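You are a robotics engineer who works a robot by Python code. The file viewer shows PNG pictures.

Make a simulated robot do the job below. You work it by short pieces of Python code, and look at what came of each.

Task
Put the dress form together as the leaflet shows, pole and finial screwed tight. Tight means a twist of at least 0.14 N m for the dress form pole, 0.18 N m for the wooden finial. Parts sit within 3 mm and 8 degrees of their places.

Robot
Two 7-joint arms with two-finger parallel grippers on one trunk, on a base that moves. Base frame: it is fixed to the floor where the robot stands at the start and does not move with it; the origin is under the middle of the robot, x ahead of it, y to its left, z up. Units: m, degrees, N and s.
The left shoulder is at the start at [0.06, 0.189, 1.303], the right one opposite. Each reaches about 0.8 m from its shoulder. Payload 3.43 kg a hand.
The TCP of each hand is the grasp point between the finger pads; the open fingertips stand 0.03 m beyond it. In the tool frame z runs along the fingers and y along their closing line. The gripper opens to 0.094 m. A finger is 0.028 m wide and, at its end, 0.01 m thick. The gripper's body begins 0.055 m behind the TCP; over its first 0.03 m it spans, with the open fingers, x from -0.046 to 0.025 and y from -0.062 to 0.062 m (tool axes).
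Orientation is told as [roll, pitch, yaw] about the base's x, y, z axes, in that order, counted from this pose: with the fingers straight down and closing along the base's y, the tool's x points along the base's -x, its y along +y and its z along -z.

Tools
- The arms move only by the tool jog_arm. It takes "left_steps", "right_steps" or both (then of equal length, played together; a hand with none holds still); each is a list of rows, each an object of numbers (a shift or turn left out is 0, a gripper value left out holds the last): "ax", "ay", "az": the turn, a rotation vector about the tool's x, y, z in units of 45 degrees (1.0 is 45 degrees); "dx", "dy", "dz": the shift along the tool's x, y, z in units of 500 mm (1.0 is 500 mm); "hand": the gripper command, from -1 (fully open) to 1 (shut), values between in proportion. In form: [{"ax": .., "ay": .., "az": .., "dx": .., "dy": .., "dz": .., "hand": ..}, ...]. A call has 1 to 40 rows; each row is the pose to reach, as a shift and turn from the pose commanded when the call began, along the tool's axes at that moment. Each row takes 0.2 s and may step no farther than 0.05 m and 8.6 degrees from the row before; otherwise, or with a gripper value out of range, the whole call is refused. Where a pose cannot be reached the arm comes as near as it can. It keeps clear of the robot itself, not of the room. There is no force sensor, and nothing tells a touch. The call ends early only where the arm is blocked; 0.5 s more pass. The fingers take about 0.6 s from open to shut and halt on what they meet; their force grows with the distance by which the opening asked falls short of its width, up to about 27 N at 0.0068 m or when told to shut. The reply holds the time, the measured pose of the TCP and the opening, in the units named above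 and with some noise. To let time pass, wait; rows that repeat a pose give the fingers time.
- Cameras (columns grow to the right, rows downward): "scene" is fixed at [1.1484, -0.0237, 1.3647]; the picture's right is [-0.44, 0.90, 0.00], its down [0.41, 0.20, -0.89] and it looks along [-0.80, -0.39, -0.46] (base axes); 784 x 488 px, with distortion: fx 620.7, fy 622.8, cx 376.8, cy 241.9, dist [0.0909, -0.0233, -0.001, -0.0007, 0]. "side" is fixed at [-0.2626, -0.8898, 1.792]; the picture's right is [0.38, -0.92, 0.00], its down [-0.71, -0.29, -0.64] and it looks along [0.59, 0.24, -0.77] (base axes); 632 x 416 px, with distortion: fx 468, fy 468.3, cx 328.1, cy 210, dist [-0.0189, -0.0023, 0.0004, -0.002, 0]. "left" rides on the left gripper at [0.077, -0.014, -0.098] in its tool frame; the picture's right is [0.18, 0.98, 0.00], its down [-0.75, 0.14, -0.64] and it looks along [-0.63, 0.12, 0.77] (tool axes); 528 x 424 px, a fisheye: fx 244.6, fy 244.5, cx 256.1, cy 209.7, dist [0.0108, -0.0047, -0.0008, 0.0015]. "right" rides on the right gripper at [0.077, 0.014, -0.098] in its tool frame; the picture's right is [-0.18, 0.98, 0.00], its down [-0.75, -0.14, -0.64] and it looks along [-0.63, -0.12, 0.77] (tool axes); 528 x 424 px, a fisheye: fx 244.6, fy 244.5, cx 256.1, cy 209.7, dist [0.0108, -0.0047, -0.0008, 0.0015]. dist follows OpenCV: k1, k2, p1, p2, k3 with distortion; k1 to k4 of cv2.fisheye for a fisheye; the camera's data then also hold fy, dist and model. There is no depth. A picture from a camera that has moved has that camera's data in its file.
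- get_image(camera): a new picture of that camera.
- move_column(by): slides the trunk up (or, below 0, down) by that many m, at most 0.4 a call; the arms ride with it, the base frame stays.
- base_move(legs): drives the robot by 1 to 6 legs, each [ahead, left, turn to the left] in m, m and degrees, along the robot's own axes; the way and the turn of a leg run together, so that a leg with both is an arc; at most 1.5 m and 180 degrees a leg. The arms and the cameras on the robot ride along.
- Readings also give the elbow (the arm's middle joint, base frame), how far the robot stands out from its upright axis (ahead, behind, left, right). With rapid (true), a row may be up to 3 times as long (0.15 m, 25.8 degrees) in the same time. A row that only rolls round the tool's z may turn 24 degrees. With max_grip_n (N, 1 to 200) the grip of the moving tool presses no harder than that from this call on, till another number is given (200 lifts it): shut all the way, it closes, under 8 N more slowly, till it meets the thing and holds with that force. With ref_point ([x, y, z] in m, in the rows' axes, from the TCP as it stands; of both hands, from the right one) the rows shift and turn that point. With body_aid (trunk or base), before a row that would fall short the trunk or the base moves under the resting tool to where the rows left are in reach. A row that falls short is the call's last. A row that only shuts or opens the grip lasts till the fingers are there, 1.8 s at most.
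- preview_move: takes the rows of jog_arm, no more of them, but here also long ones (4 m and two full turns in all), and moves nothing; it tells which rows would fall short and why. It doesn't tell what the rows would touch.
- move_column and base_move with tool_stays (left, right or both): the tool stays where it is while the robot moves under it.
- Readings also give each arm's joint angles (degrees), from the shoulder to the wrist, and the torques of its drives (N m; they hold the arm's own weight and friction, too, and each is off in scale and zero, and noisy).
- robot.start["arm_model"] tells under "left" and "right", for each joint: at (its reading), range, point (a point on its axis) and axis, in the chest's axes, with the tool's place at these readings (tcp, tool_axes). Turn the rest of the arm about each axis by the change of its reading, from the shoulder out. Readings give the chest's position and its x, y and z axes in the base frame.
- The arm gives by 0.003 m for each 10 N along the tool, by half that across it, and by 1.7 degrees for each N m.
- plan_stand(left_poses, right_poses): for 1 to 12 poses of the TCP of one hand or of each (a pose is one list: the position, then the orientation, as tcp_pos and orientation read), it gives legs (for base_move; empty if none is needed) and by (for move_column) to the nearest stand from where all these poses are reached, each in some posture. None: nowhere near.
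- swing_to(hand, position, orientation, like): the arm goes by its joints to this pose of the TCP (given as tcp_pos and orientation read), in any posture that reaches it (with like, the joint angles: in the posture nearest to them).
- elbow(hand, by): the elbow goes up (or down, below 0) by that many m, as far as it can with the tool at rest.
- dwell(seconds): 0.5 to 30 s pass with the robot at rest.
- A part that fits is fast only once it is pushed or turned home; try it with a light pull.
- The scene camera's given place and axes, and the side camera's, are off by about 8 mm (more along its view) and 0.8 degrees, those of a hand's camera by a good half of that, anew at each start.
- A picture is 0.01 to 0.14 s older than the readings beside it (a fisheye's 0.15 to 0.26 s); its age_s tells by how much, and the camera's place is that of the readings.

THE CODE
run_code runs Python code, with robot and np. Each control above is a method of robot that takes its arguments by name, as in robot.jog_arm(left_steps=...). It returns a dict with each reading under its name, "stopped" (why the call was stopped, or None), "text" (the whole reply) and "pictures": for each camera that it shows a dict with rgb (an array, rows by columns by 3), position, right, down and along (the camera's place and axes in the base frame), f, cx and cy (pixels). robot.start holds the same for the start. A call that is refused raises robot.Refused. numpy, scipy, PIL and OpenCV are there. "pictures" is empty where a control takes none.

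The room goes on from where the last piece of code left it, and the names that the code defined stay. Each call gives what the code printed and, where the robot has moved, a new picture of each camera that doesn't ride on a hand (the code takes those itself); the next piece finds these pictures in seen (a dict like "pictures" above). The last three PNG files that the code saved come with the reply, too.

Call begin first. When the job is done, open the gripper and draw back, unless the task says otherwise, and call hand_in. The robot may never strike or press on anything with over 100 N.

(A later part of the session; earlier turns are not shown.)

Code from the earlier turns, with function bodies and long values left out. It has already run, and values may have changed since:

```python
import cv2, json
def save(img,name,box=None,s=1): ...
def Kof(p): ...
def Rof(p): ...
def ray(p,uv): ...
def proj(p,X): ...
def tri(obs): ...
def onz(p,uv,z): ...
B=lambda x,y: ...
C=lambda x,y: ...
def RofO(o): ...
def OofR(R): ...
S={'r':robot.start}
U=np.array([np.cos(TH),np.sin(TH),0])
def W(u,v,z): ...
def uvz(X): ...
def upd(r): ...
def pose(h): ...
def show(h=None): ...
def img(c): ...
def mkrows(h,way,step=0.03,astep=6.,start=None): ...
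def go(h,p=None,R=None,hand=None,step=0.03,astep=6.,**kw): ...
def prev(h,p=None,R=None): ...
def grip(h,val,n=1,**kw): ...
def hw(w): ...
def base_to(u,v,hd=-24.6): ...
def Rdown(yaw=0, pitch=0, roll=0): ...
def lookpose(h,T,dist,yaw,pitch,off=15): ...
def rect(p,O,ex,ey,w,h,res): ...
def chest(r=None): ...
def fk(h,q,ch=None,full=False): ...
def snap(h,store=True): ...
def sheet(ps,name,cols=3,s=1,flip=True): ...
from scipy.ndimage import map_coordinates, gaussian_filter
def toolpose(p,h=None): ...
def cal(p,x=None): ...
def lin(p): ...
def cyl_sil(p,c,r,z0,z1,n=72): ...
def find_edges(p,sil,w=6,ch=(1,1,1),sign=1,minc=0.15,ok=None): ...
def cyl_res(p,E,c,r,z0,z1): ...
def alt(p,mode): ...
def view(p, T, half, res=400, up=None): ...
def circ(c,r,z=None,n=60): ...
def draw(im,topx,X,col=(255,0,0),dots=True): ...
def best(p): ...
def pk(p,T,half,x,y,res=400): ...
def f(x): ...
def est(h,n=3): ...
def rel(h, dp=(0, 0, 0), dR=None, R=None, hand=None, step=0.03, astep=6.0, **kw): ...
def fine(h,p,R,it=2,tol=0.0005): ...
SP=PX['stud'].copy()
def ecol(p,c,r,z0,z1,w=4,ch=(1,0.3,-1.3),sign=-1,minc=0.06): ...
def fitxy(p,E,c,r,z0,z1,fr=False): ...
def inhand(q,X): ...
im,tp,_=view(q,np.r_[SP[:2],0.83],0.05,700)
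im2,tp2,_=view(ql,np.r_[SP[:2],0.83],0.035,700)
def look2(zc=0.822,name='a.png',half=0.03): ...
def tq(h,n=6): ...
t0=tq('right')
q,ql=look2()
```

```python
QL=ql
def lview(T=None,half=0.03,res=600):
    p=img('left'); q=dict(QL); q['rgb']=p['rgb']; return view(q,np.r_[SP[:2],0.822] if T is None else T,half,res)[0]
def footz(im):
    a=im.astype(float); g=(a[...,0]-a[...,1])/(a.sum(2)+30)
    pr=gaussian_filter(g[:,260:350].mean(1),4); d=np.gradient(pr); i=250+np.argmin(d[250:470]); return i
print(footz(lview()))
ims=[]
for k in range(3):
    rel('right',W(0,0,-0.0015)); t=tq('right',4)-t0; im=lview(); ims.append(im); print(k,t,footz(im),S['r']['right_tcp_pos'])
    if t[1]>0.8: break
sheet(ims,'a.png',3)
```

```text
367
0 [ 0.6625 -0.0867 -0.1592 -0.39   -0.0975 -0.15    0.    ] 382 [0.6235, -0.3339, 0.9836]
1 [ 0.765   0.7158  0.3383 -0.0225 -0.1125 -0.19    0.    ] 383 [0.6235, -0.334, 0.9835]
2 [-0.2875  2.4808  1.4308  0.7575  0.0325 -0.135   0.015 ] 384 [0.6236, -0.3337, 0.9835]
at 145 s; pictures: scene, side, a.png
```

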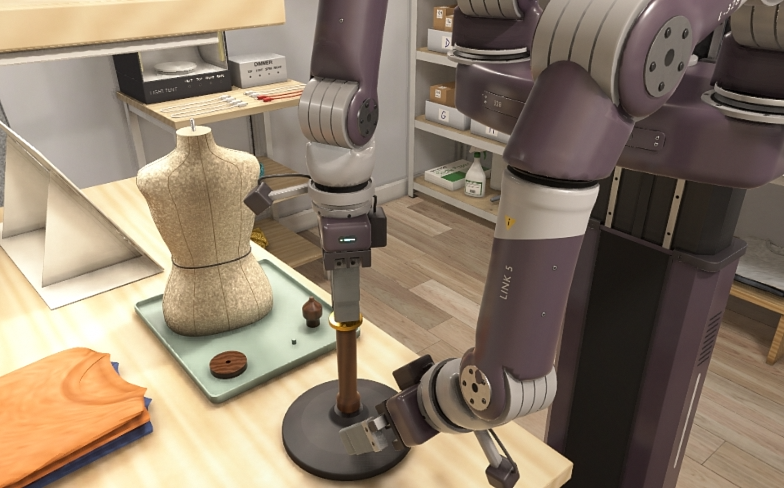

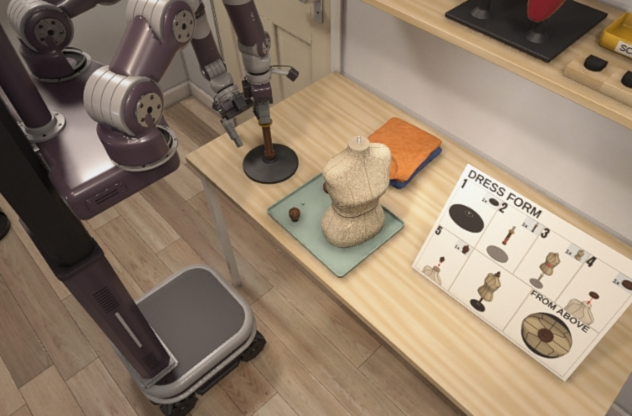

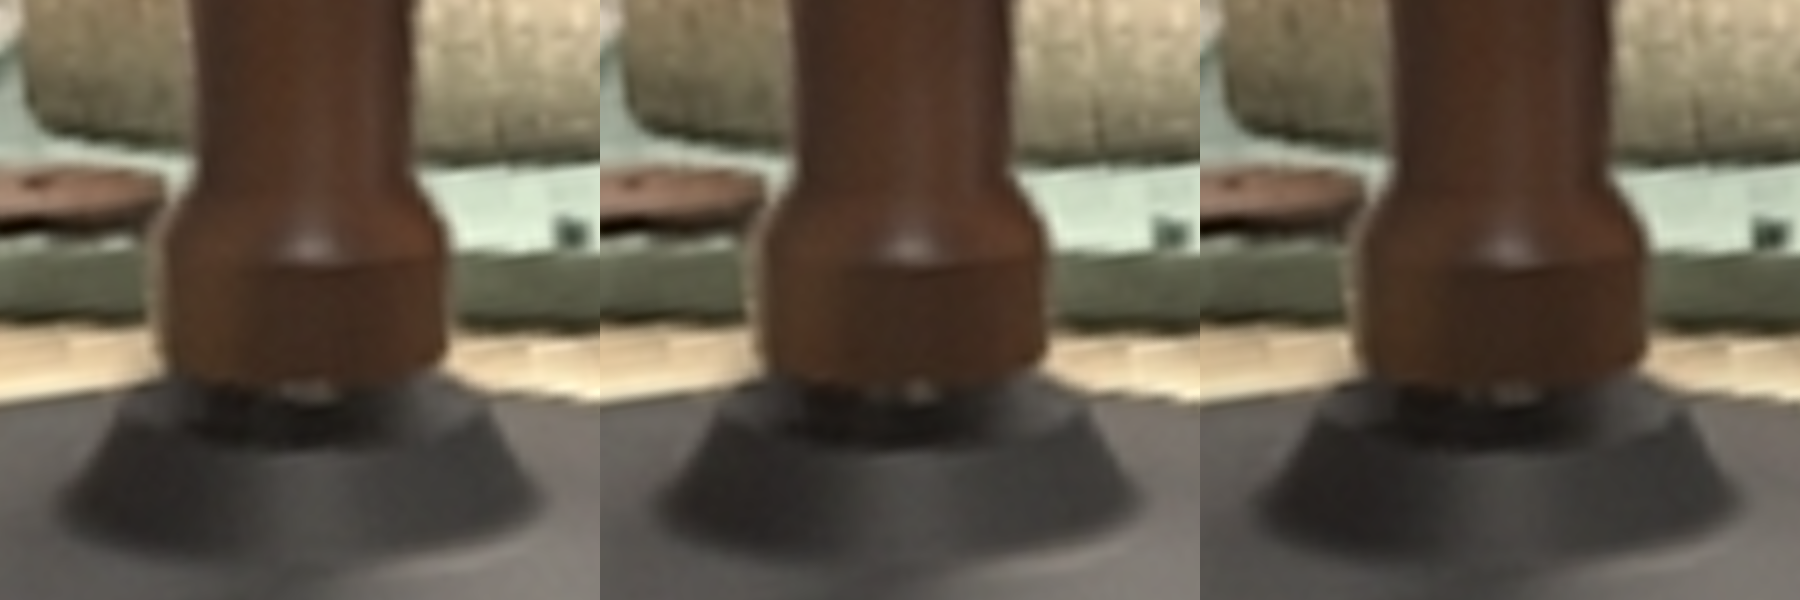

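```python
def twist(h,deg,dz=0,per=10,**kw):
    n=int(np.ceil(abs(deg)/per)); rows=[dict(az=deg*i/n/45,dz=dz*i/n/0.5) for i in range(1,n+1)]
    return upd(robot.jog_arm(**{h+'_steps':rows},**kw))
ims=[]
for k in range(6):
    twist('right',47); t=tq('right',4)-t0; im=lview(); ims.append(im); r=S['r']; print(k,t,footz(im),r['right_tcp_pos'],r['right_orientation'],r['right_joint angles'][6])
    if abs(t[6])>0.12: break
sheet(ims,'a.png',3)
```

```text
0 [ 0.425   2.3983  1.2783  0.3925 -0.075  -0.205  -0.005 ] 390 [0.6239, -0.3339, 0.9833] [0.1, 0.2, 78.5] -82.4
1 [-0.2025  2.0258  1.2383  0.97    0.045   0.035  -0.0025] 391 [0.6239, -0.3338, 0.9831] [0.0, 0.3, 31.1] -35.0
2 [-0.0675  2.3133  1.6233  1.7775  0.0025  0.2675  0.0375] 394 [0.6223, -0.3331, 0.9816] [-0.1, 0.1, -15.6] 11.2
3 [-0.3125  2.0983  1.2108  0.9225  0.0825  0.0125  0.0325] 403 [0.6223, -0.3332, 0.9814] [-0.1, 0.1, -62.8] 58.6
4 [-0.32    1.8658  0.9933  0.625   0.07   -0.0525  0.025 ] 394 [0.6222, -0.3332, 0.9813] [0.0, -0.2, -109.7] 105.6
5 [-0.425   2.1483  1.2233  1.105   0.085   0.07   -0.01  ] 396 [0.6219, -0.333, 0.9811] [0.0, -0.2, -156.6] 152.7
at 166 s; pictures: scene, side, a.png
```

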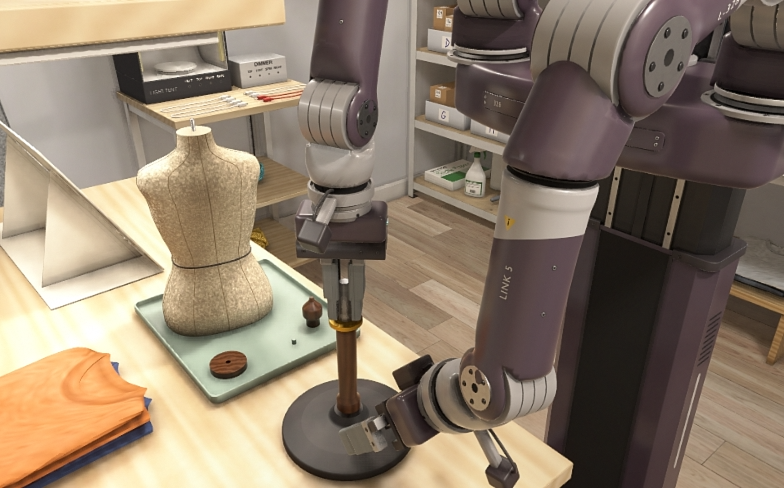

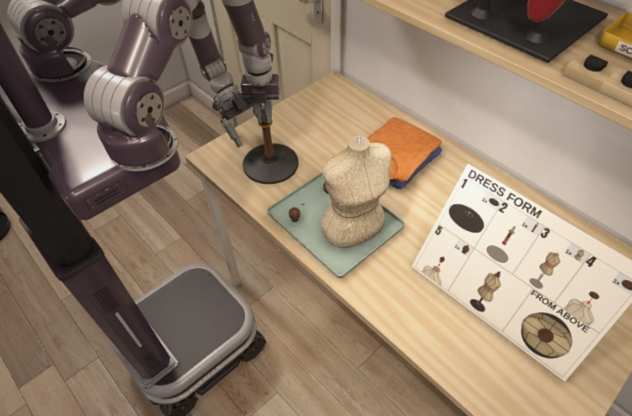

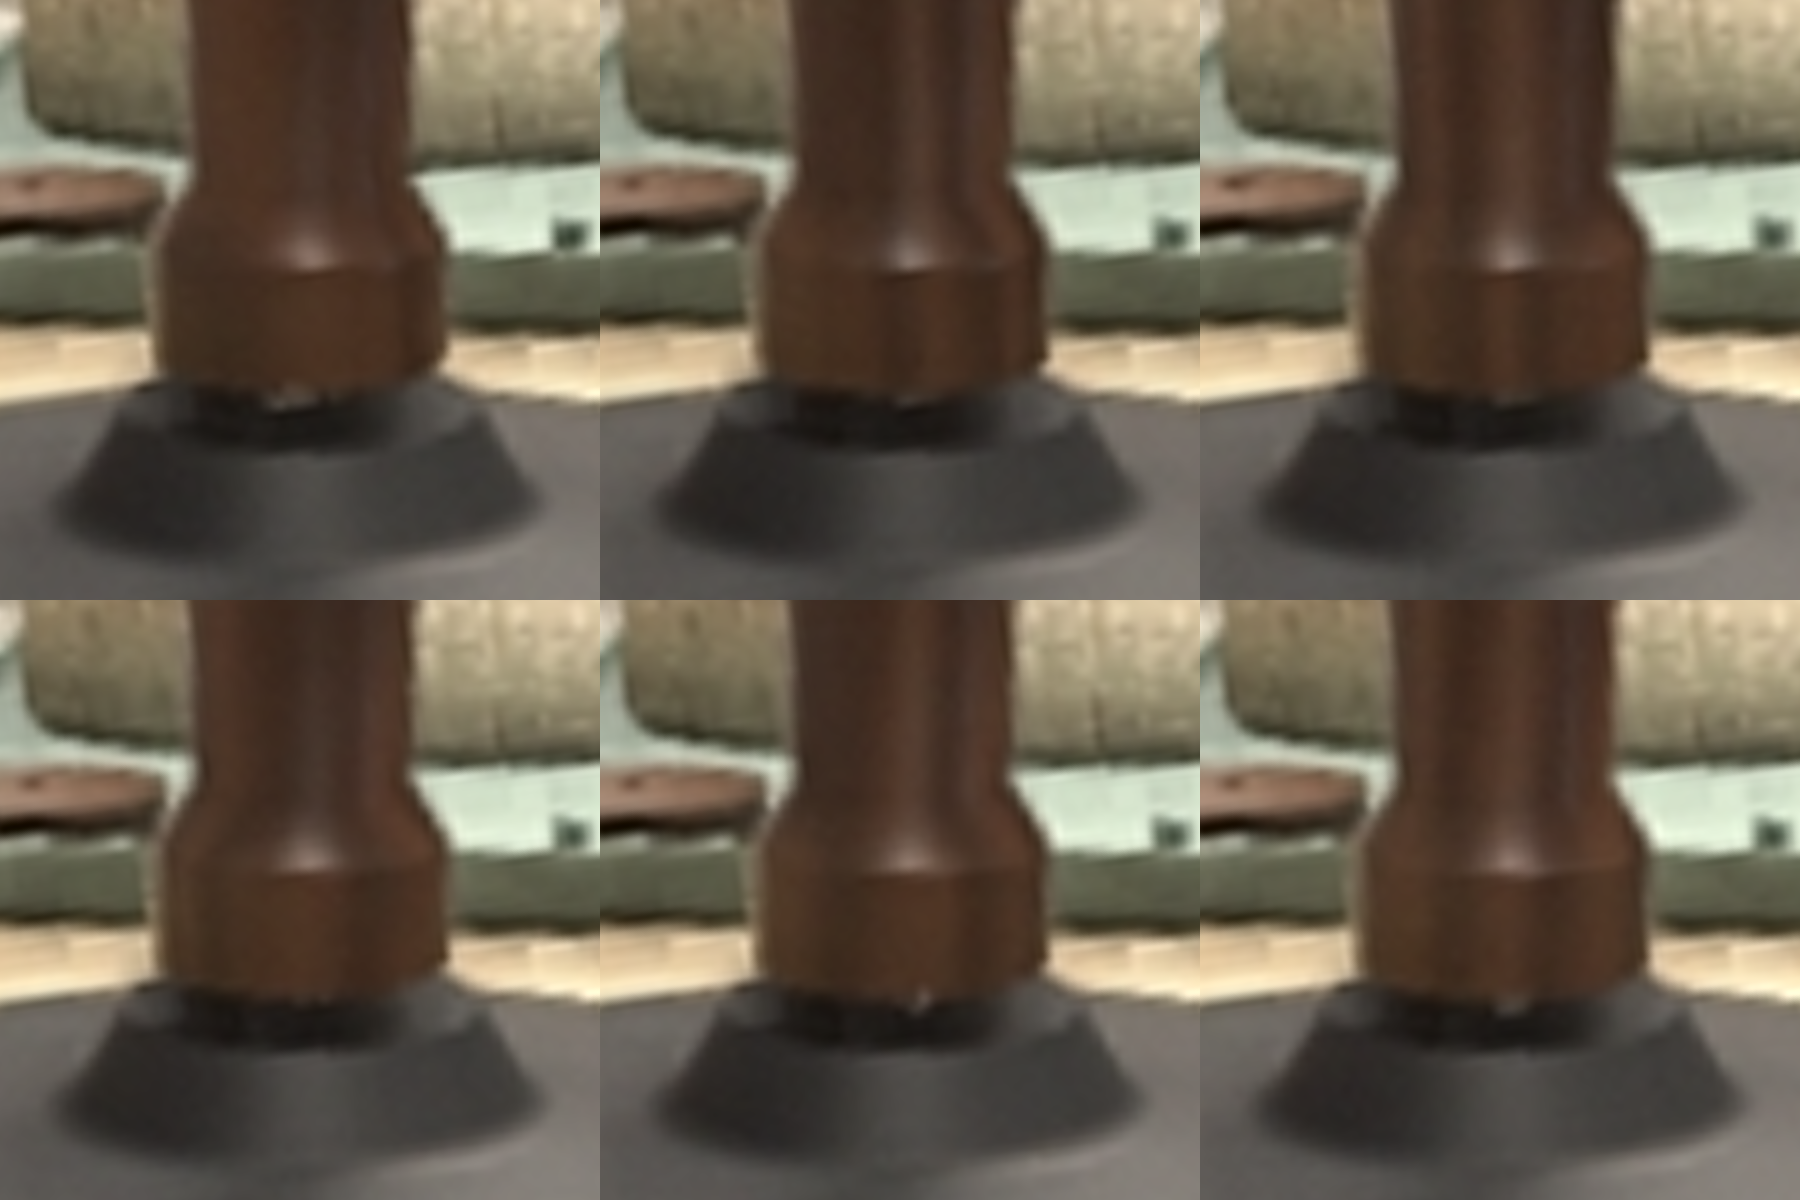

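```python
go('left',W(0.7044,0.008,0.836),Rdown(-90,45),step=0.01)
ql=fine('left',W(0.7044,0.008,0.834),Rdown(-90,45),it=1)
tl0=tq('left',4)
for k in range(10):
    rel('left',(0,0,-0.002)); t=tq('left',3)-tl0; print(k,t,S['r']['left_tcp_pos'],S['r']['left_orientation'])
    if t[1]>2.5: break
QL=est('left',2); sheet([QL],'a.png',1,2)
```

```text
fine err mm [ 1.2 -0.2 -2.1] deg [-0.28 -0.4  -0.03]
  fine err mm [0.1 0.1 0.3] deg [ 0.01 -0.03  0.04]
0 [ 0.0517  0.2183  0.1242 -0.045   0.0092 -0.0158  0.045 ] [0.6437, -0.2872, 0.8313] [0.0, -45.0, -114.7]
1 [ 0.2717  0.4217 -0.0258 -0.195  -0.0008  0.0342  0.045 ] [0.6442, -0.2856, 0.8302] [0.0, -45.0, -114.7]
2 [ 0.2083  0.1717  0.0342  0.115  -0.0008  0.0075  0.045 ] [0.645, -0.2869, 0.8286] [0.0, -45.0, -114.7]
3 [ 0.0883  0.125  -0.0525  0.1417  0.0325  0.0042 -0.0083] [0.6435, -0.2874, 0.8265] [0.0, -45.0, -114.7]
4 [ 0.3983  2.145   1.1908  0.4417 -0.1275  0.8875 -0.005 ] [0.6445, -0.2856, 0.825] [-0.1, -45.3, -114.5]
5 [ 0.0683  3.545   1.3508 -0.045   0.0625  1.6242 -0.0183] [0.6445, -0.2856, 0.8249] [0.0, -45.5, -114.6]
at 186 s; pictures: scene, side, a.png
```

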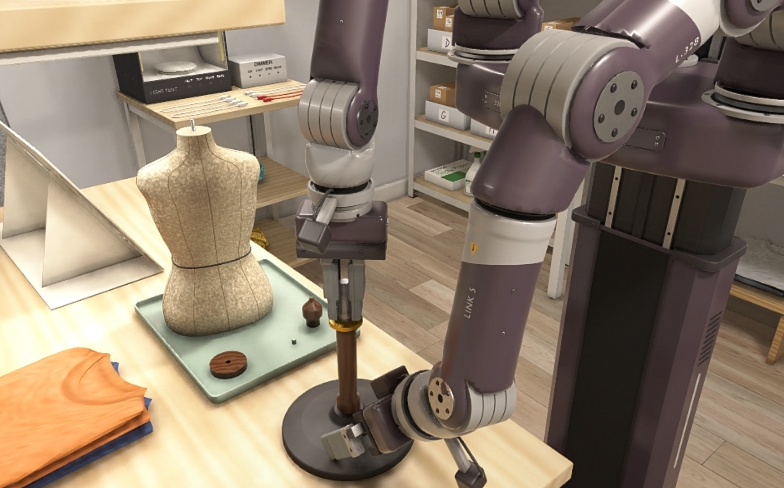

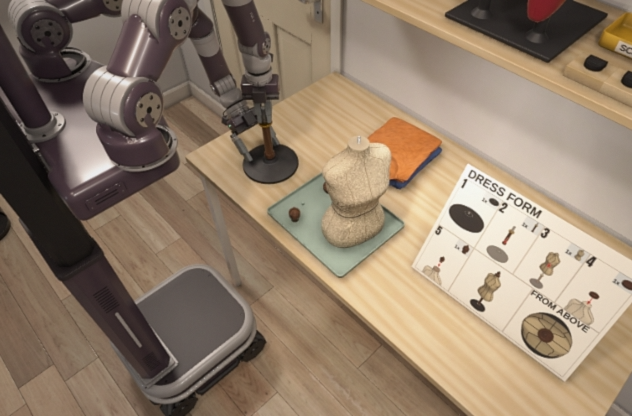

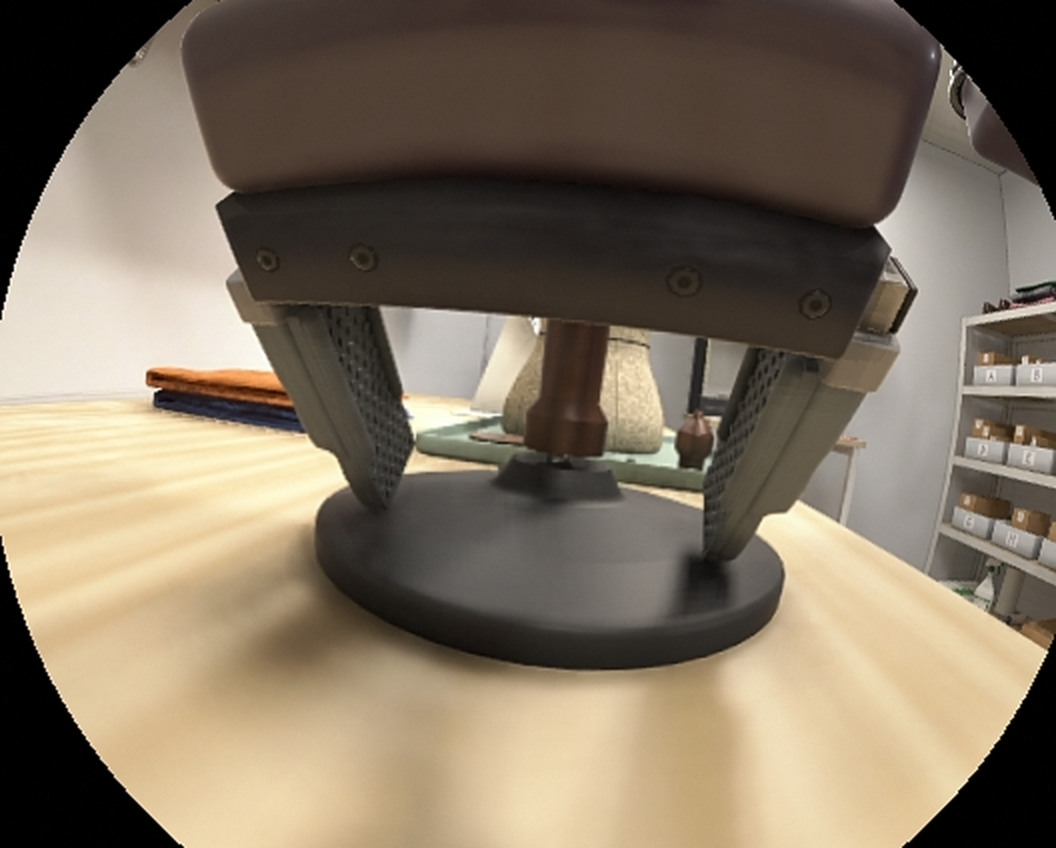

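```python
def regrip(h,w,back,force):
    grip(h,hw(w),3,max_grip_n=200)
    twist(h,-back,per=20)
    z=tq(h,6)
    grip(h,1,4,max_grip_n=force)
    return z
def stroke(h,z,total=300,chunk=50,pitch=0.00125,lim=0.09):
    ims=[]
    for k in range(int(round(total/chunk))):
        twist(h,chunk,dz=pitch*chunk/360); t=tq(h,4)-z; r=S['r']; ims.append(LV())
        print(k,np.round(t,2),r[h+'_tcp_pos'],r[h+'_orientation'],r[h+'_joint angles'][6],r[h+'_grip_width'])
        if abs(t[6])>lim: break
    return ims
LV=lambda:lview(np.r_[SP[:2],0.818],0.025,400)
z=regrip('right',0.036,300,14); print(z); show('right')
ims=stroke('right',z)
sheet(ims,'a.png',3)
```

```text
[  0.0517 -10.915   -6.2117  -3.28    -0.055    0.0217  -0.045 ]
right pos [0.6211, -0.3337, 0.9792] uvz [ 0.7036 -0.0449  0.9792] ori [0.1, 0.0, 143.5] w 0.0156 
   q [-19.6, 50.2, 11.4, 99.7, -0.2, 18.7, -147.9] tq [0.19, -10.29, -5.74, -2.88, -0.13, 0.07, -0.01] elb [0.5025, -0.3246, 1.429]
0 [-0.62  1.01  0.88  1.28  0.11  0.33  0.01] [0.6211, -0.3335, 0.979] [-0.1, 0.0, 93.2] -97.3 0.0156
1 [-0.71  0.33  0.58  1.32  0.14  0.46  0.01] [0.6214, -0.3335, 0.9789] [-0.1, 0.0, 43.1] -47.1 0.0156
2 [-0.71  1.18  0.97  1.36  0.16  0.34  0.  ] [0.6214, -0.3337, 0.9787] [-0.2, 0.0, -6.8] 2.4 0.0156
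3 [-0.73  1.1   0.86  1.2   0.18  0.31  0.01] [0.6234, -0.3325, 0.9799] [0.0, -0.2, -57.0] 52.7 0.0156
4 [-0.73  0.34  0.49  1.17  0.13  0.42  0.04] [0.6232, -0.3325, 0.9797] [0.0, -0.1, -107.1] 102.9 0.0156
5 [-0.65  1.    0.77  1.13  0.15  0.28  0.  ] [0.6231, -0.3324, 0.9796] [0.1, -0.1, -156.7] 152.6 0.0156
at 216 s; pictures: scene, side, a.png
```

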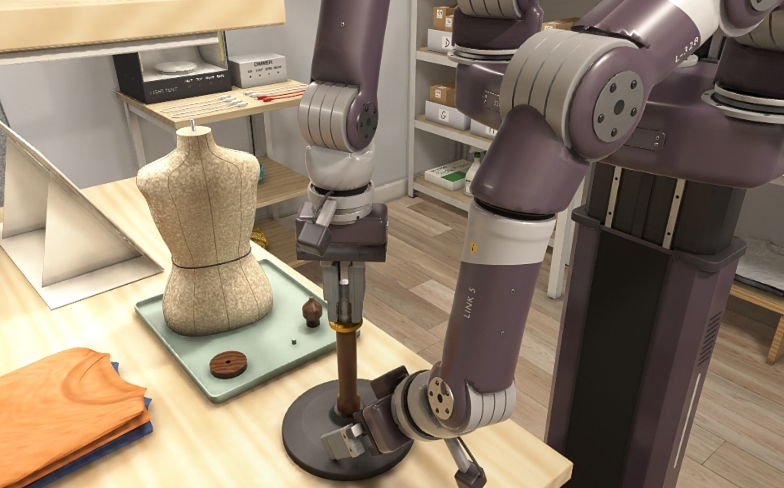

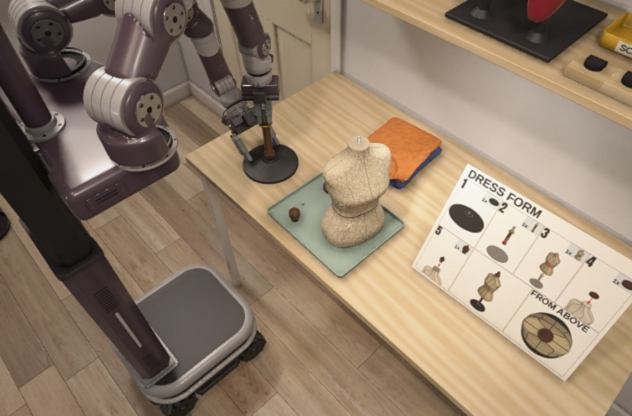

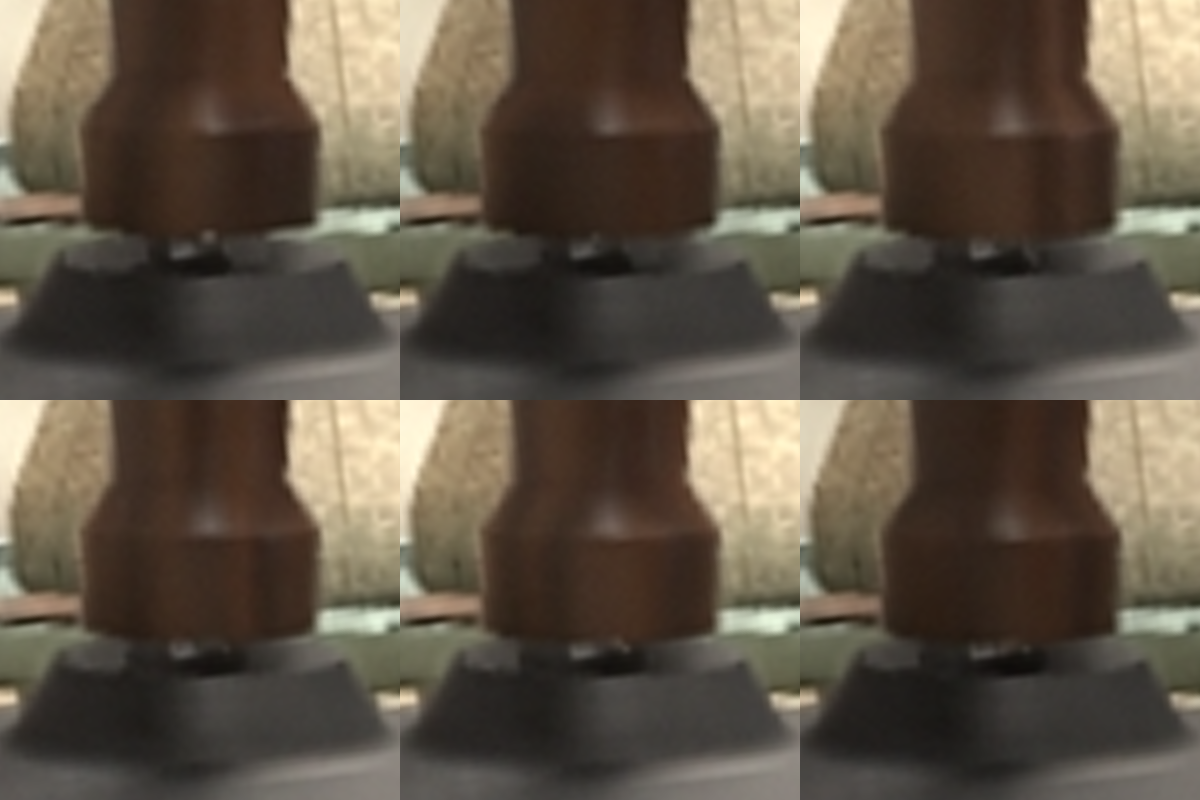

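```python
ims=[]
for n in range(2):
    z=regrip('right',0.036,300,14); print(z)
    i_=stroke('right',z); ims+=i_
    if len(i_)<6: break
sheet(ims,'a.png',4)
```

```text
[  0.0467 -10.855   -6.3583  -3.335   -0.0517   0.0333  -0.06  ]
0 [ 0.52  0.88  0.73  0.81 -0.13  0.16 -0.03] [0.6225, -0.3326, 0.979] [-0.1, 0.0, 93.3] -97.7 0.0157
1 [-0.65  1.29  1.22  1.62  0.15  0.41  0.03] [0.6229, -0.3326, 0.9789] [-0.1, 0.1, 43.0] -47.0 0.0157
2 [-0.65  1.26  1.17  1.55  0.13  0.37  0.03] [0.623, -0.333, 0.9787] [-0.1, 0.1, -6.9] 2.6 0.0157
3 [-0.74  0.98  0.82  1.07  0.14  0.29  0.03] [0.6228, -0.3333, 0.9785] [0.0, -0.1, -56.9] 52.6 0.0157
4 [-0.63  1.23  1.08  1.44  0.17  0.36  0.02] [0.6224, -0.3327, 0.9778] [0.0, 0.0, -106.9] 102.3 0.0157
5 [-0.67  1.38  1.23  1.68  0.16  0.38  0.03] [0.6221, -0.3324, 0.9776] [0.1, 0.1, -156.9] 152.4 0.0157
[  0.1433 -10.8433  -6.3683  -3.29    -0.0367   0.03    -0.0617]
0 [ 1.13  0.24  0.59  1.25 -0.2   0.44  0.02] [0.6229, -0.3321, 0.9779] [0.0, 0.2, 93.3] -97.0 0.0157
1 [ 0.03  0.54  0.96  1.93 -0.05  0.62  0.05] [0.6231, -0.3333, 0.9772] [0.0, 0.2, 43.0] -46.9 0.0157
2 [-1.11  1.19  1.34  2.12  0.2   0.58  0.03] [0.6244, -0.3335, 0.9773] [-0.1, 0.1, -6.9] 2.6 0.0157
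3 [-1.61  1.    0.95  1.32  0.27  0.31  0.02] [0.6234, -0.3352, 0.9776] [-0.1, 0.1, -56.6] 52.0 0.0157
4 [-2.04  0.15  0.34  0.71  0.33  0.22 -0.01] [0.6231, -0.3352, 0.9763] [-0.1, 0.0, -106.8] 102.3 0.0157
5 [-2.23  0.22  0.02  0.09  0.38  0.12 -0.04] [0.6222, -0.3337, 0.9773] [0.1, -0.2, -156.8] 152.8 0.0156
at 276 s; pictures: scene, side, a.png
```

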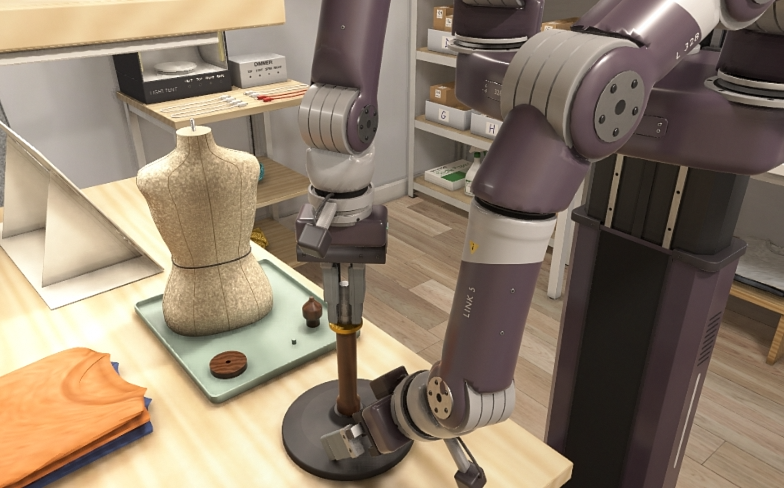

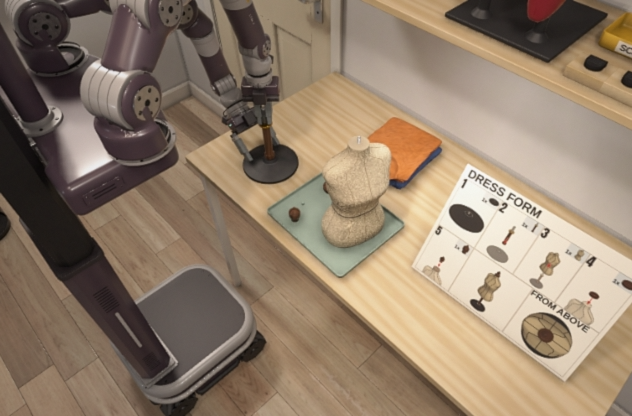

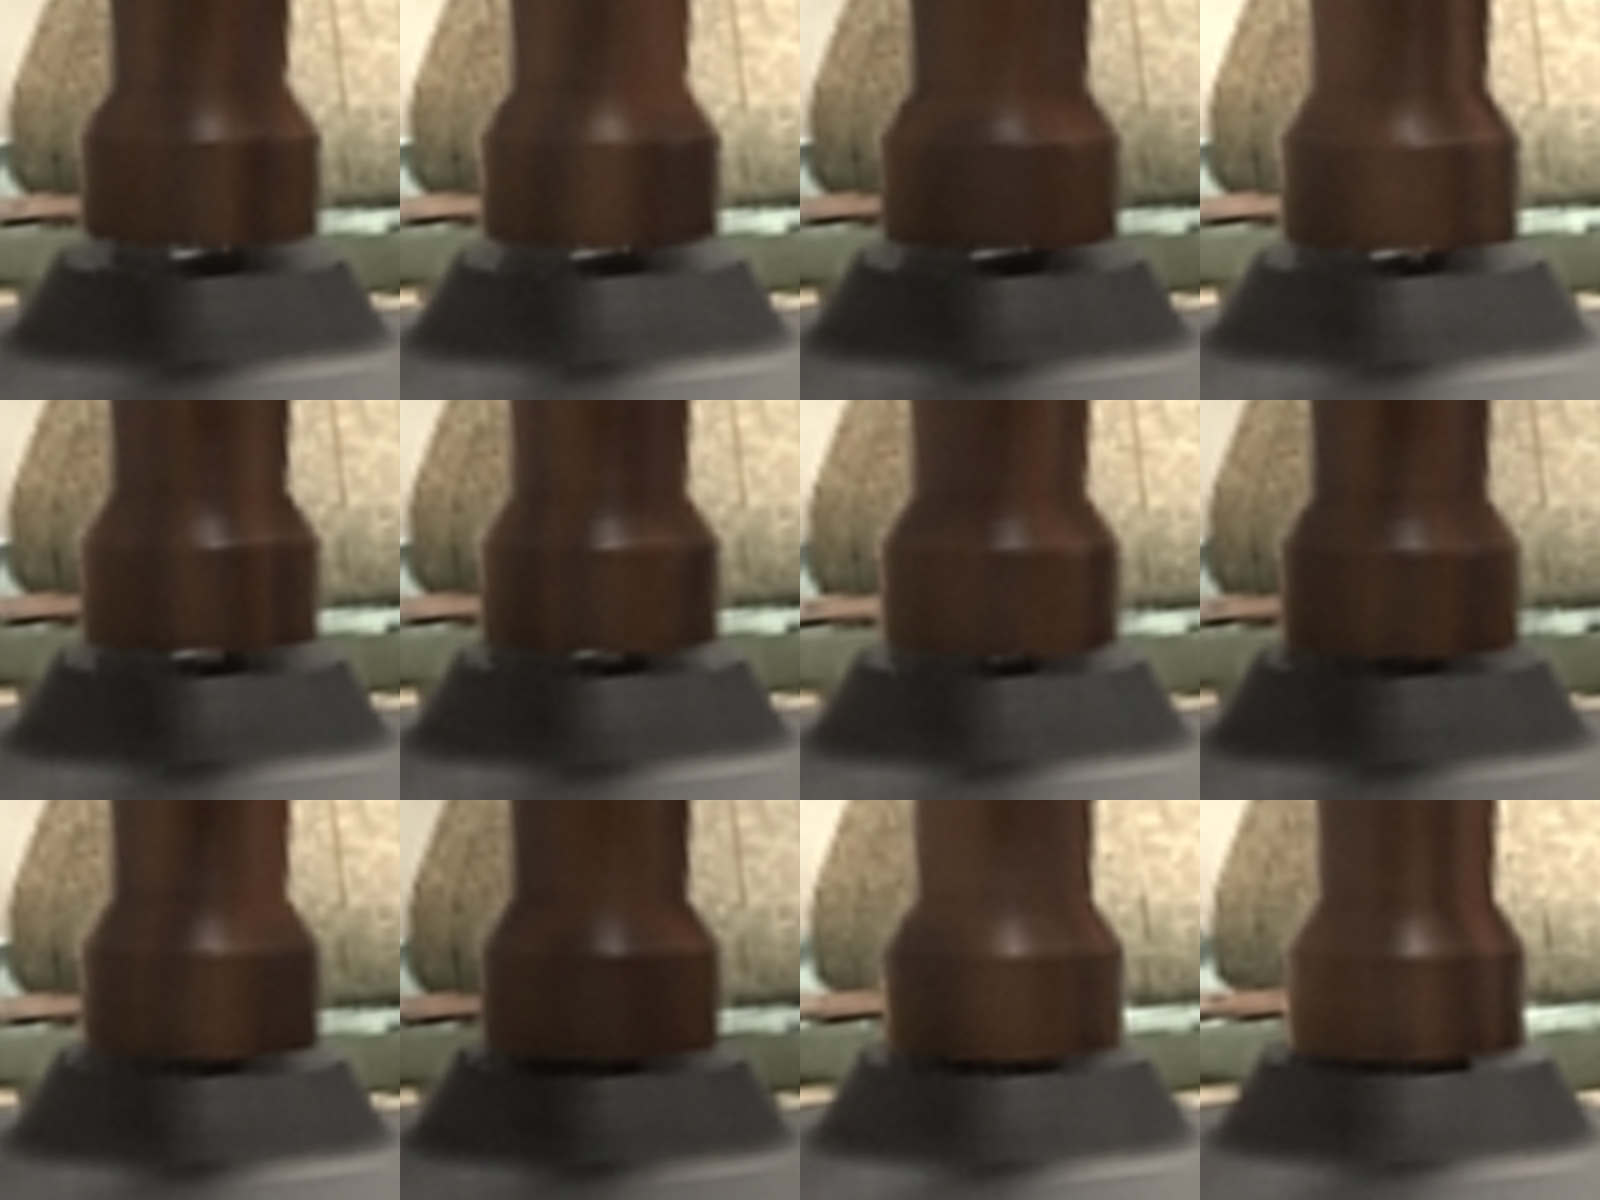

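```python
show(); print(tq('left',4)-tl0)
z=regrip('right',0.036,300,14); print(z); show(); print(tq('left',4)-tl0)
ims=stroke('right',z,total=300,chunk=25)
sheet(ims,'a.png',4)
```

```text
left pos [0.6441, -0.2867, 0.8256] uvz [0.705  0.0074 0.8256] ori [-0.2, -45.2, -114.5] w 0.094 
   q [-7.0, 83.7, 25.5, 60.3, -93.9, -44.9, 14.9] tq [-0.87, -12.04, -5.98, -1.92, -0.02, 0.36, -0.06] elb [0.6352, -0.1106, 1.2301]
right pos [0.6222, -0.3337, 0.9773] uvz [ 0.7046 -0.0444  0.9773] ori [0.1, -0.2, -156.8] w 0.0156 
   q [-19.7, 45.0, 27.3, 88.2, -0.6, 19.5, 152.8] tq [-2.05, -10.53, -6.31, -3.19, 0.19, 0.16, -0.03] elb [0.4981, -0.3202, 1.424]
t 275.6 base [0.249, -0.1036, -24.2] chest [0.2499, -0.1049, 1.2979] trunk [-0.87, 0.12] out [0.525, 0.243, 0.262, 0.273]
[-1.29    3.97    1.7425  0.2025 -0.085   1.02   -0.07  ]
[  0.0467 -10.7383  -6.445   -3.3883  -0.065    0.0283  -0.0517]
left pos [0.6453, -0.2861, 0.8259] uvz [0.7058 0.0085 0.8259] ori [-0.2, -45.2, -114.6] w 0.0939 
   q [-7.0, 83.9, 25.3, 60.1, -94.2, -44.9, 15.2] tq [-1.25, -11.69, -5.26, -1.4, -0.01, 0.3, -0.14] elb [0.6337, -0.1122, 1.231]
right pos [0.6218, -0.3337, 0.9764] uvz [ 0.7043 -0.0446  0.9764] ori [0.2, -0.1, 143.5] w 0.0156 
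   q [-19.7, 44.7, 28.2, 87.3, -0.3, 20.0, -147.8] tq [-0.48, -10.75, -6.78, -4.24, 0.03, -0.23, -0.08] elb [0.4923, -0.3218, 1.4251]
t 286.9 base [0.249, -0.1036, -24.2] chest [0.2481, -0.1042, 1.299] trunk [-0.87, 0.12] out [0.536, 0.243, 0.262, 0.272]
[-0.9475  3.925   2.255   0.5175 -0.1175  0.995  -0.14  ]
0 [ 0.12  0.72  0.52  0.38 -0.02  0.05 -0.  ] [0.6218, -0.3336, 0.9763] [0.0, 0.1, 118.3] -122.6 0.0156
1 [-0.8   1.08  1.    1.22  0.11  0.29 -0.02] [0.6219, -0.3334, 0.9762] [-0.1, 0.2, 93.3] -97.2 0.0156
2 [-0.96  1.03  0.94  1.17  0.19  0.25  0.05] [0.6222, -0.3334, 0.9762] [-0.1, 0.3, 68.4] -72.1 0.0156
3 [-0.36  0.51  0.94  1.81  0.12  0.56 -0.01] [0.6223, -0.3336, 0.9761] [-0.2, 0.3, 43.4] -47.2 0.0156
4 [-0.32  1.35  1.35  1.96  0.11  0.53  0.01] [0.6229, -0.334, 0.9753] [0.0, 0.2, 18.3] -22.5 0.0156
5 [-0.92  1.12  0.99  1.2   0.21  0.32  0.02] [0.623, -0.3342, 0.9752] [-0.1, 0.2, -6.6] 2.2 0.0156
6 [-0.89  1.14  1.08  1.36  0.22  0.34  0.01] [0.6229, -0.3344, 0.9751] [0.0, 0.0, -31.7] 27.2 0.0156
7 [-0.9   1.36  1.17  1.47  0.2   0.36  0.  ] [0.6227, -0.3345, 0.975] [-0.1, -0.2, -56.7] 52.6 0.0156
8 [-0.88  1.44  1.26  1.58  0.2   0.37  0.01] [0.6235, -0.334, 0.976] [0.0, -0.2, -81.9] 77.9 0.0156
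9 [ 0.24  0.97  0.66  0.67  0.02  0.14 -0.04] [0.6228, -0.3335, 0.9761] [0.1, -0.2, -106.6] 102.5 0.0157
10 [-0.33  0.74  1.    1.75  0.16  0.55  0.05] [0.623, -0.3333, 0.9759] [0.1, -0.1, -131.7] 127.6 0.0156
11 [-1.    0.65  0.3   0.13  0.22 -0.03  0.  ] [0.6227, -0.3338, 0.9757] [-0.1, -0.4, -156.6] 152.4 0.0156
at 325 s; pictures: scene, side, a.png
```

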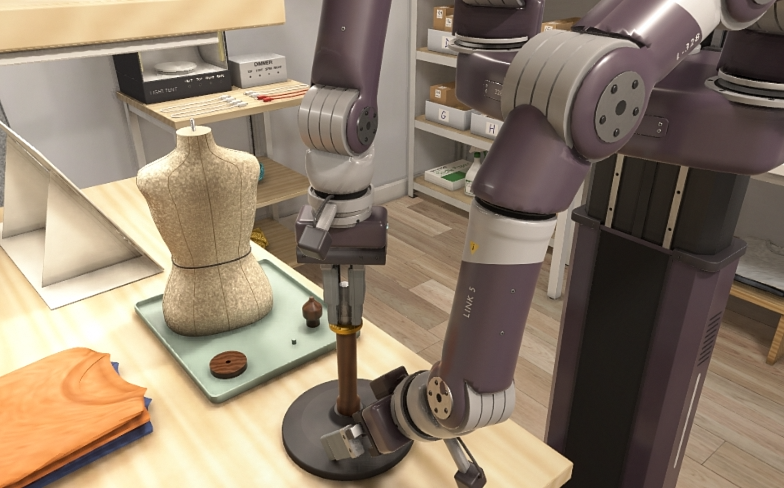

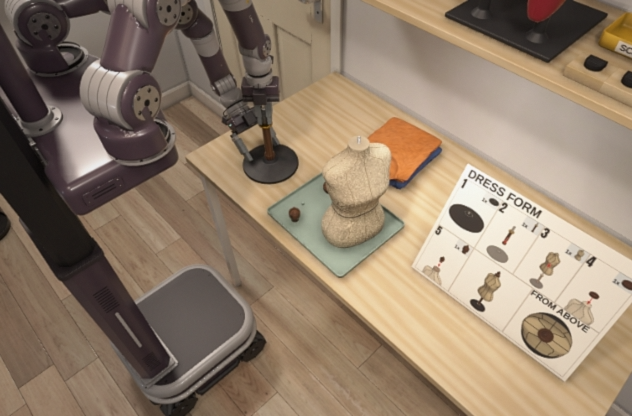

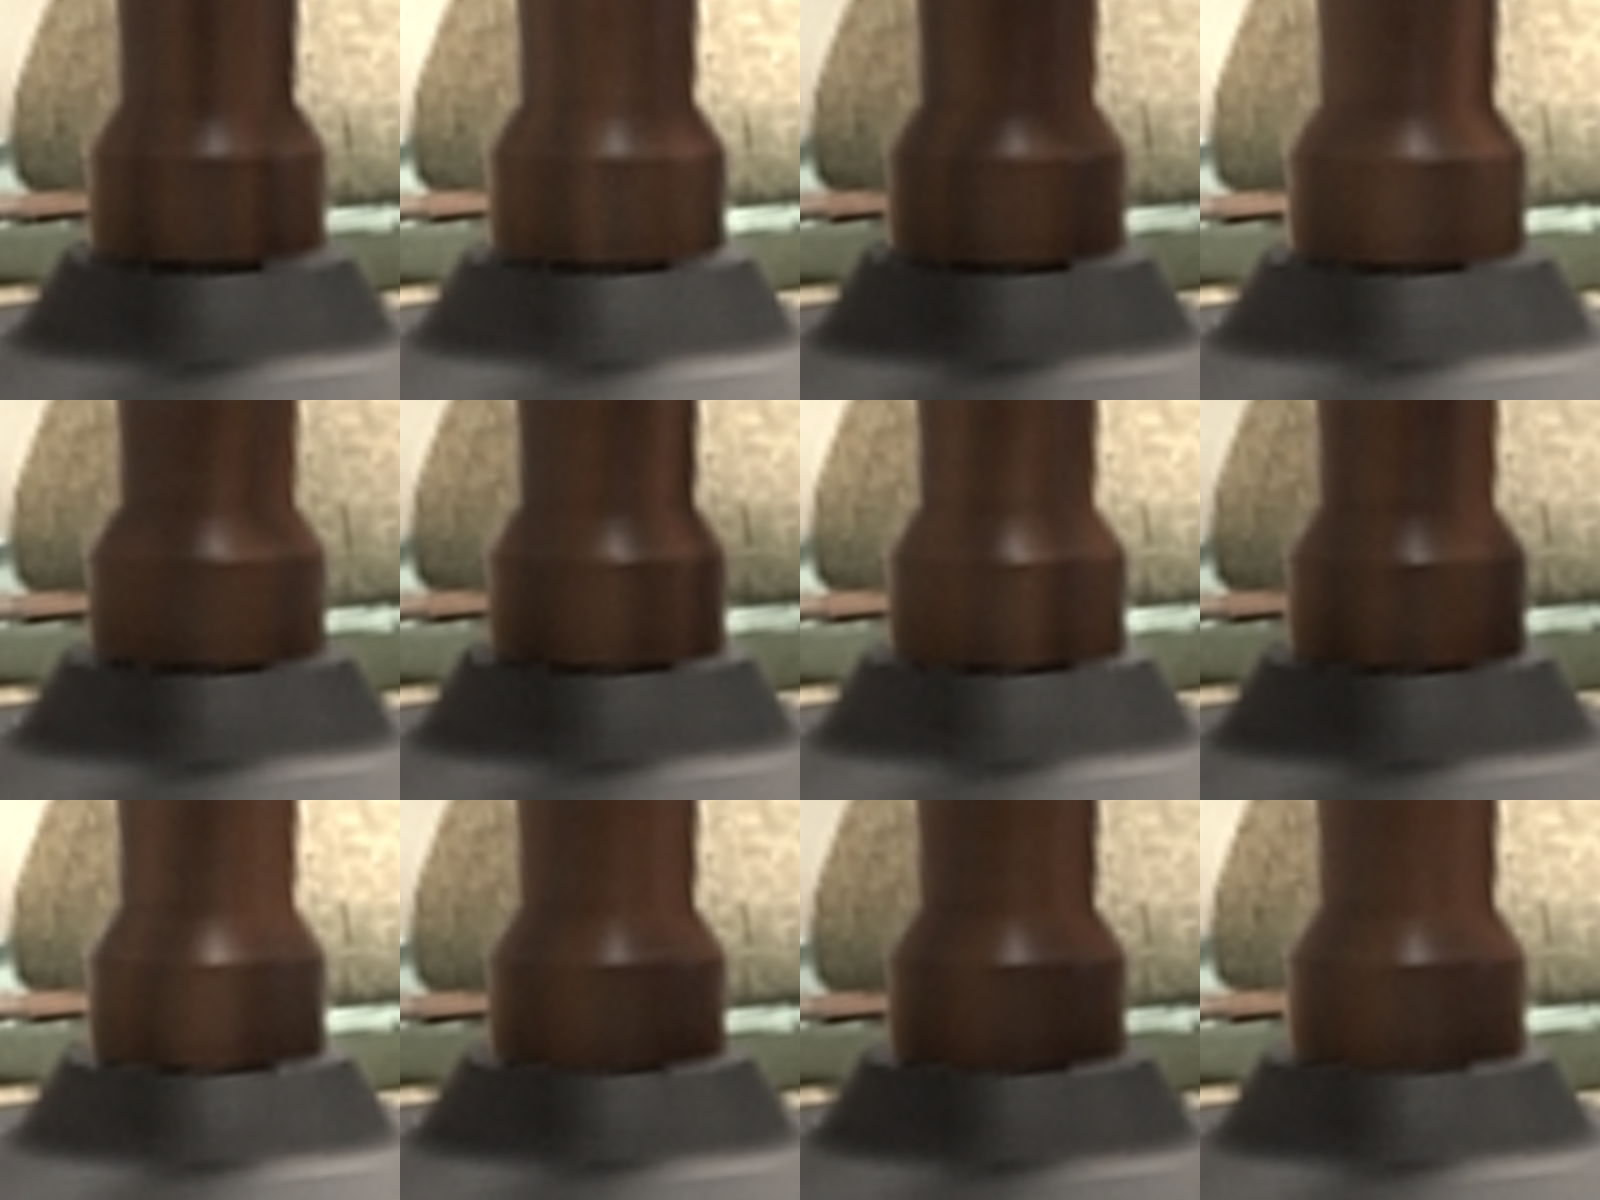

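```python
def unwrap(q,c,r,z0,z1,span=65,dz=0.0005,da=0.5):
    d=q['position'][:2]-c[:2]; a0=np.arctan2(d[1],d[0]); a=a0+np.radians(np.arange(-span,span+0.01,da)); zs=np.arange(z1,z0,-dz)
    A,Zs=np.meshgrid(a,zs); rr=r(Zs) if callable(r) else r
    uv=proj(q,np.c_[(c[0]+rr*np.cos(A)).ravel(),(c[1]+rr*np.sin(A)).ravel(),Zs.ravel()]).reshape(A.shape+(2,)).astype(np.float32)
    return cv2.remap(q['rgb'],uv[...,0],uv[...,1],cv2.INTER_CUBIC)
def lavg(n=3):
    q=dict(QL); q['rgb']=np.mean([img('left')['rgb'] for i in range(n)],0).astype(np.float32); return q
def grain():
    a=unwrap(lavg(),SP-0.0008*U,0.011,0.832,0.868); g=np.log(a[...,0]+5)-np.log(a[...,2]+5)*0.8
    return g
def gshow(gs,name='a.png'):
    G=np.vstack([np.vstack([g-g.mean(),np.full((3,g.shape[1]),-1)]) for g in gs]); save(np.clip(128+G*600,0,255).astype(np.uint8),name,None,1.5)
z=regrip('right',0.036,300,14); print(z)
gs=[grain()]
for k in range(6):
    r=twist('right',12,per=4); t1=r['right_joint torques'][6]-z[6]; t=tq('right',2)-z; gs.append(grain()); print(k,round(t1,2),round(t[6],2),r['right_orientation'],r['right_joint angles'][6],r['t'])
gshow(gs)
```

```text
[  0.0683 -10.6267  -6.4533  -3.4383  -0.0483   0.0283  -0.05  ]
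0 0.07 0.05 [0.0, 0.1, 131.8] -136.3 335.5
1 0.07 -0.05 [-0.1, 0.1, 119.2] -123.8 337.4
2 0.17 0.02 [0.0, 0.3, 107.4] -111.4 339.3
3 0.13 0.05 [0.1, 0.3, 95.3] -99.1 341.2
4 0.09 0.03 [0.1, 0.3, 83.4] -87.1 343.1
5 0.11 0.06 [0.0, 0.4, 71.6] -75.1 345.0
at 346 s; pictures: scene, side, a.png
```

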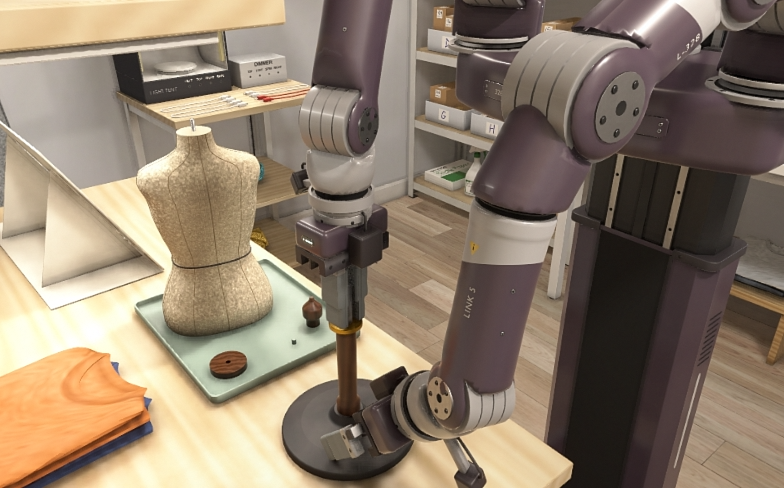

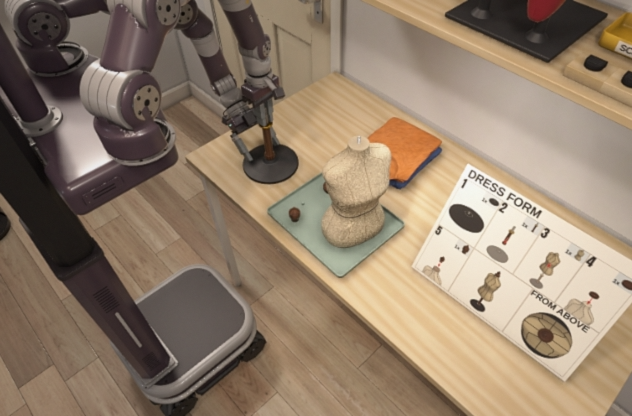

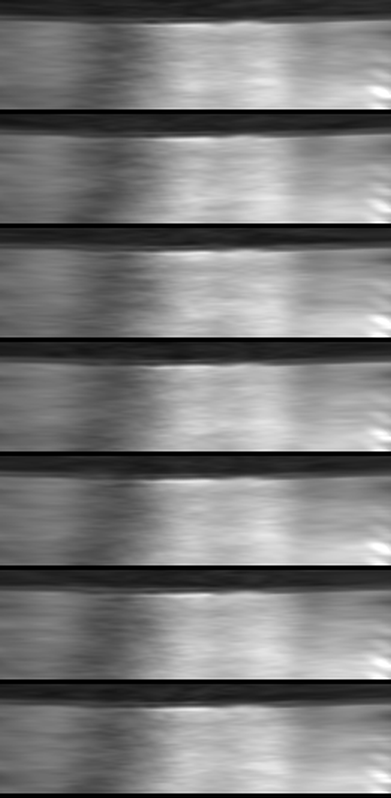

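```python
grip('right',1,3,max_grip_n=200)
gs=[grain()]; T7=[]
for k in range(8):
    r=twist('right',10,per=5); t1=r['right_joint torques'][6]-z[6]; t=tq('right',2)-z; gs.append(grain()); T7.append(t1); print(k,round(t1,2),round(t[6],2),r['right_orientation'],r['right_joint angles'][6],r['t'],r['right_grip_width'])
print(np.mean(T7)); gshow(gs)
```

```text
0 0.19 0.16 [0.0, 0.3, 61.9] -65.5 347.4 0.0153
1 0.27 0.2 [0.0, 0.4, 51.7] -55.5 349.2 0.0153
2 0.25 0.23 [-0.1, 0.2, 41.8] -46.0 351.0 0.0153
3 0.12 0.22 [-0.2, 0.2, 31.6] -35.6 352.7 0.0155
4 0.23 0.24 [-0.1, 0.2, 21.7] -25.8 354.4 0.0154
5 0.24 0.22 [-0.1, 0.3, 11.5] -15.6 356.1 0.0157
6 -0.01 0.16 [0.1, 0.2, 1.6] -6.3 357.8 0.0156
7 0.14 0.12 [-0.2, 0.2, -8.2] 4.1 360.1 0.0155
0.17875000000000002
at 361 s; pictures: scene, side, a.png
```

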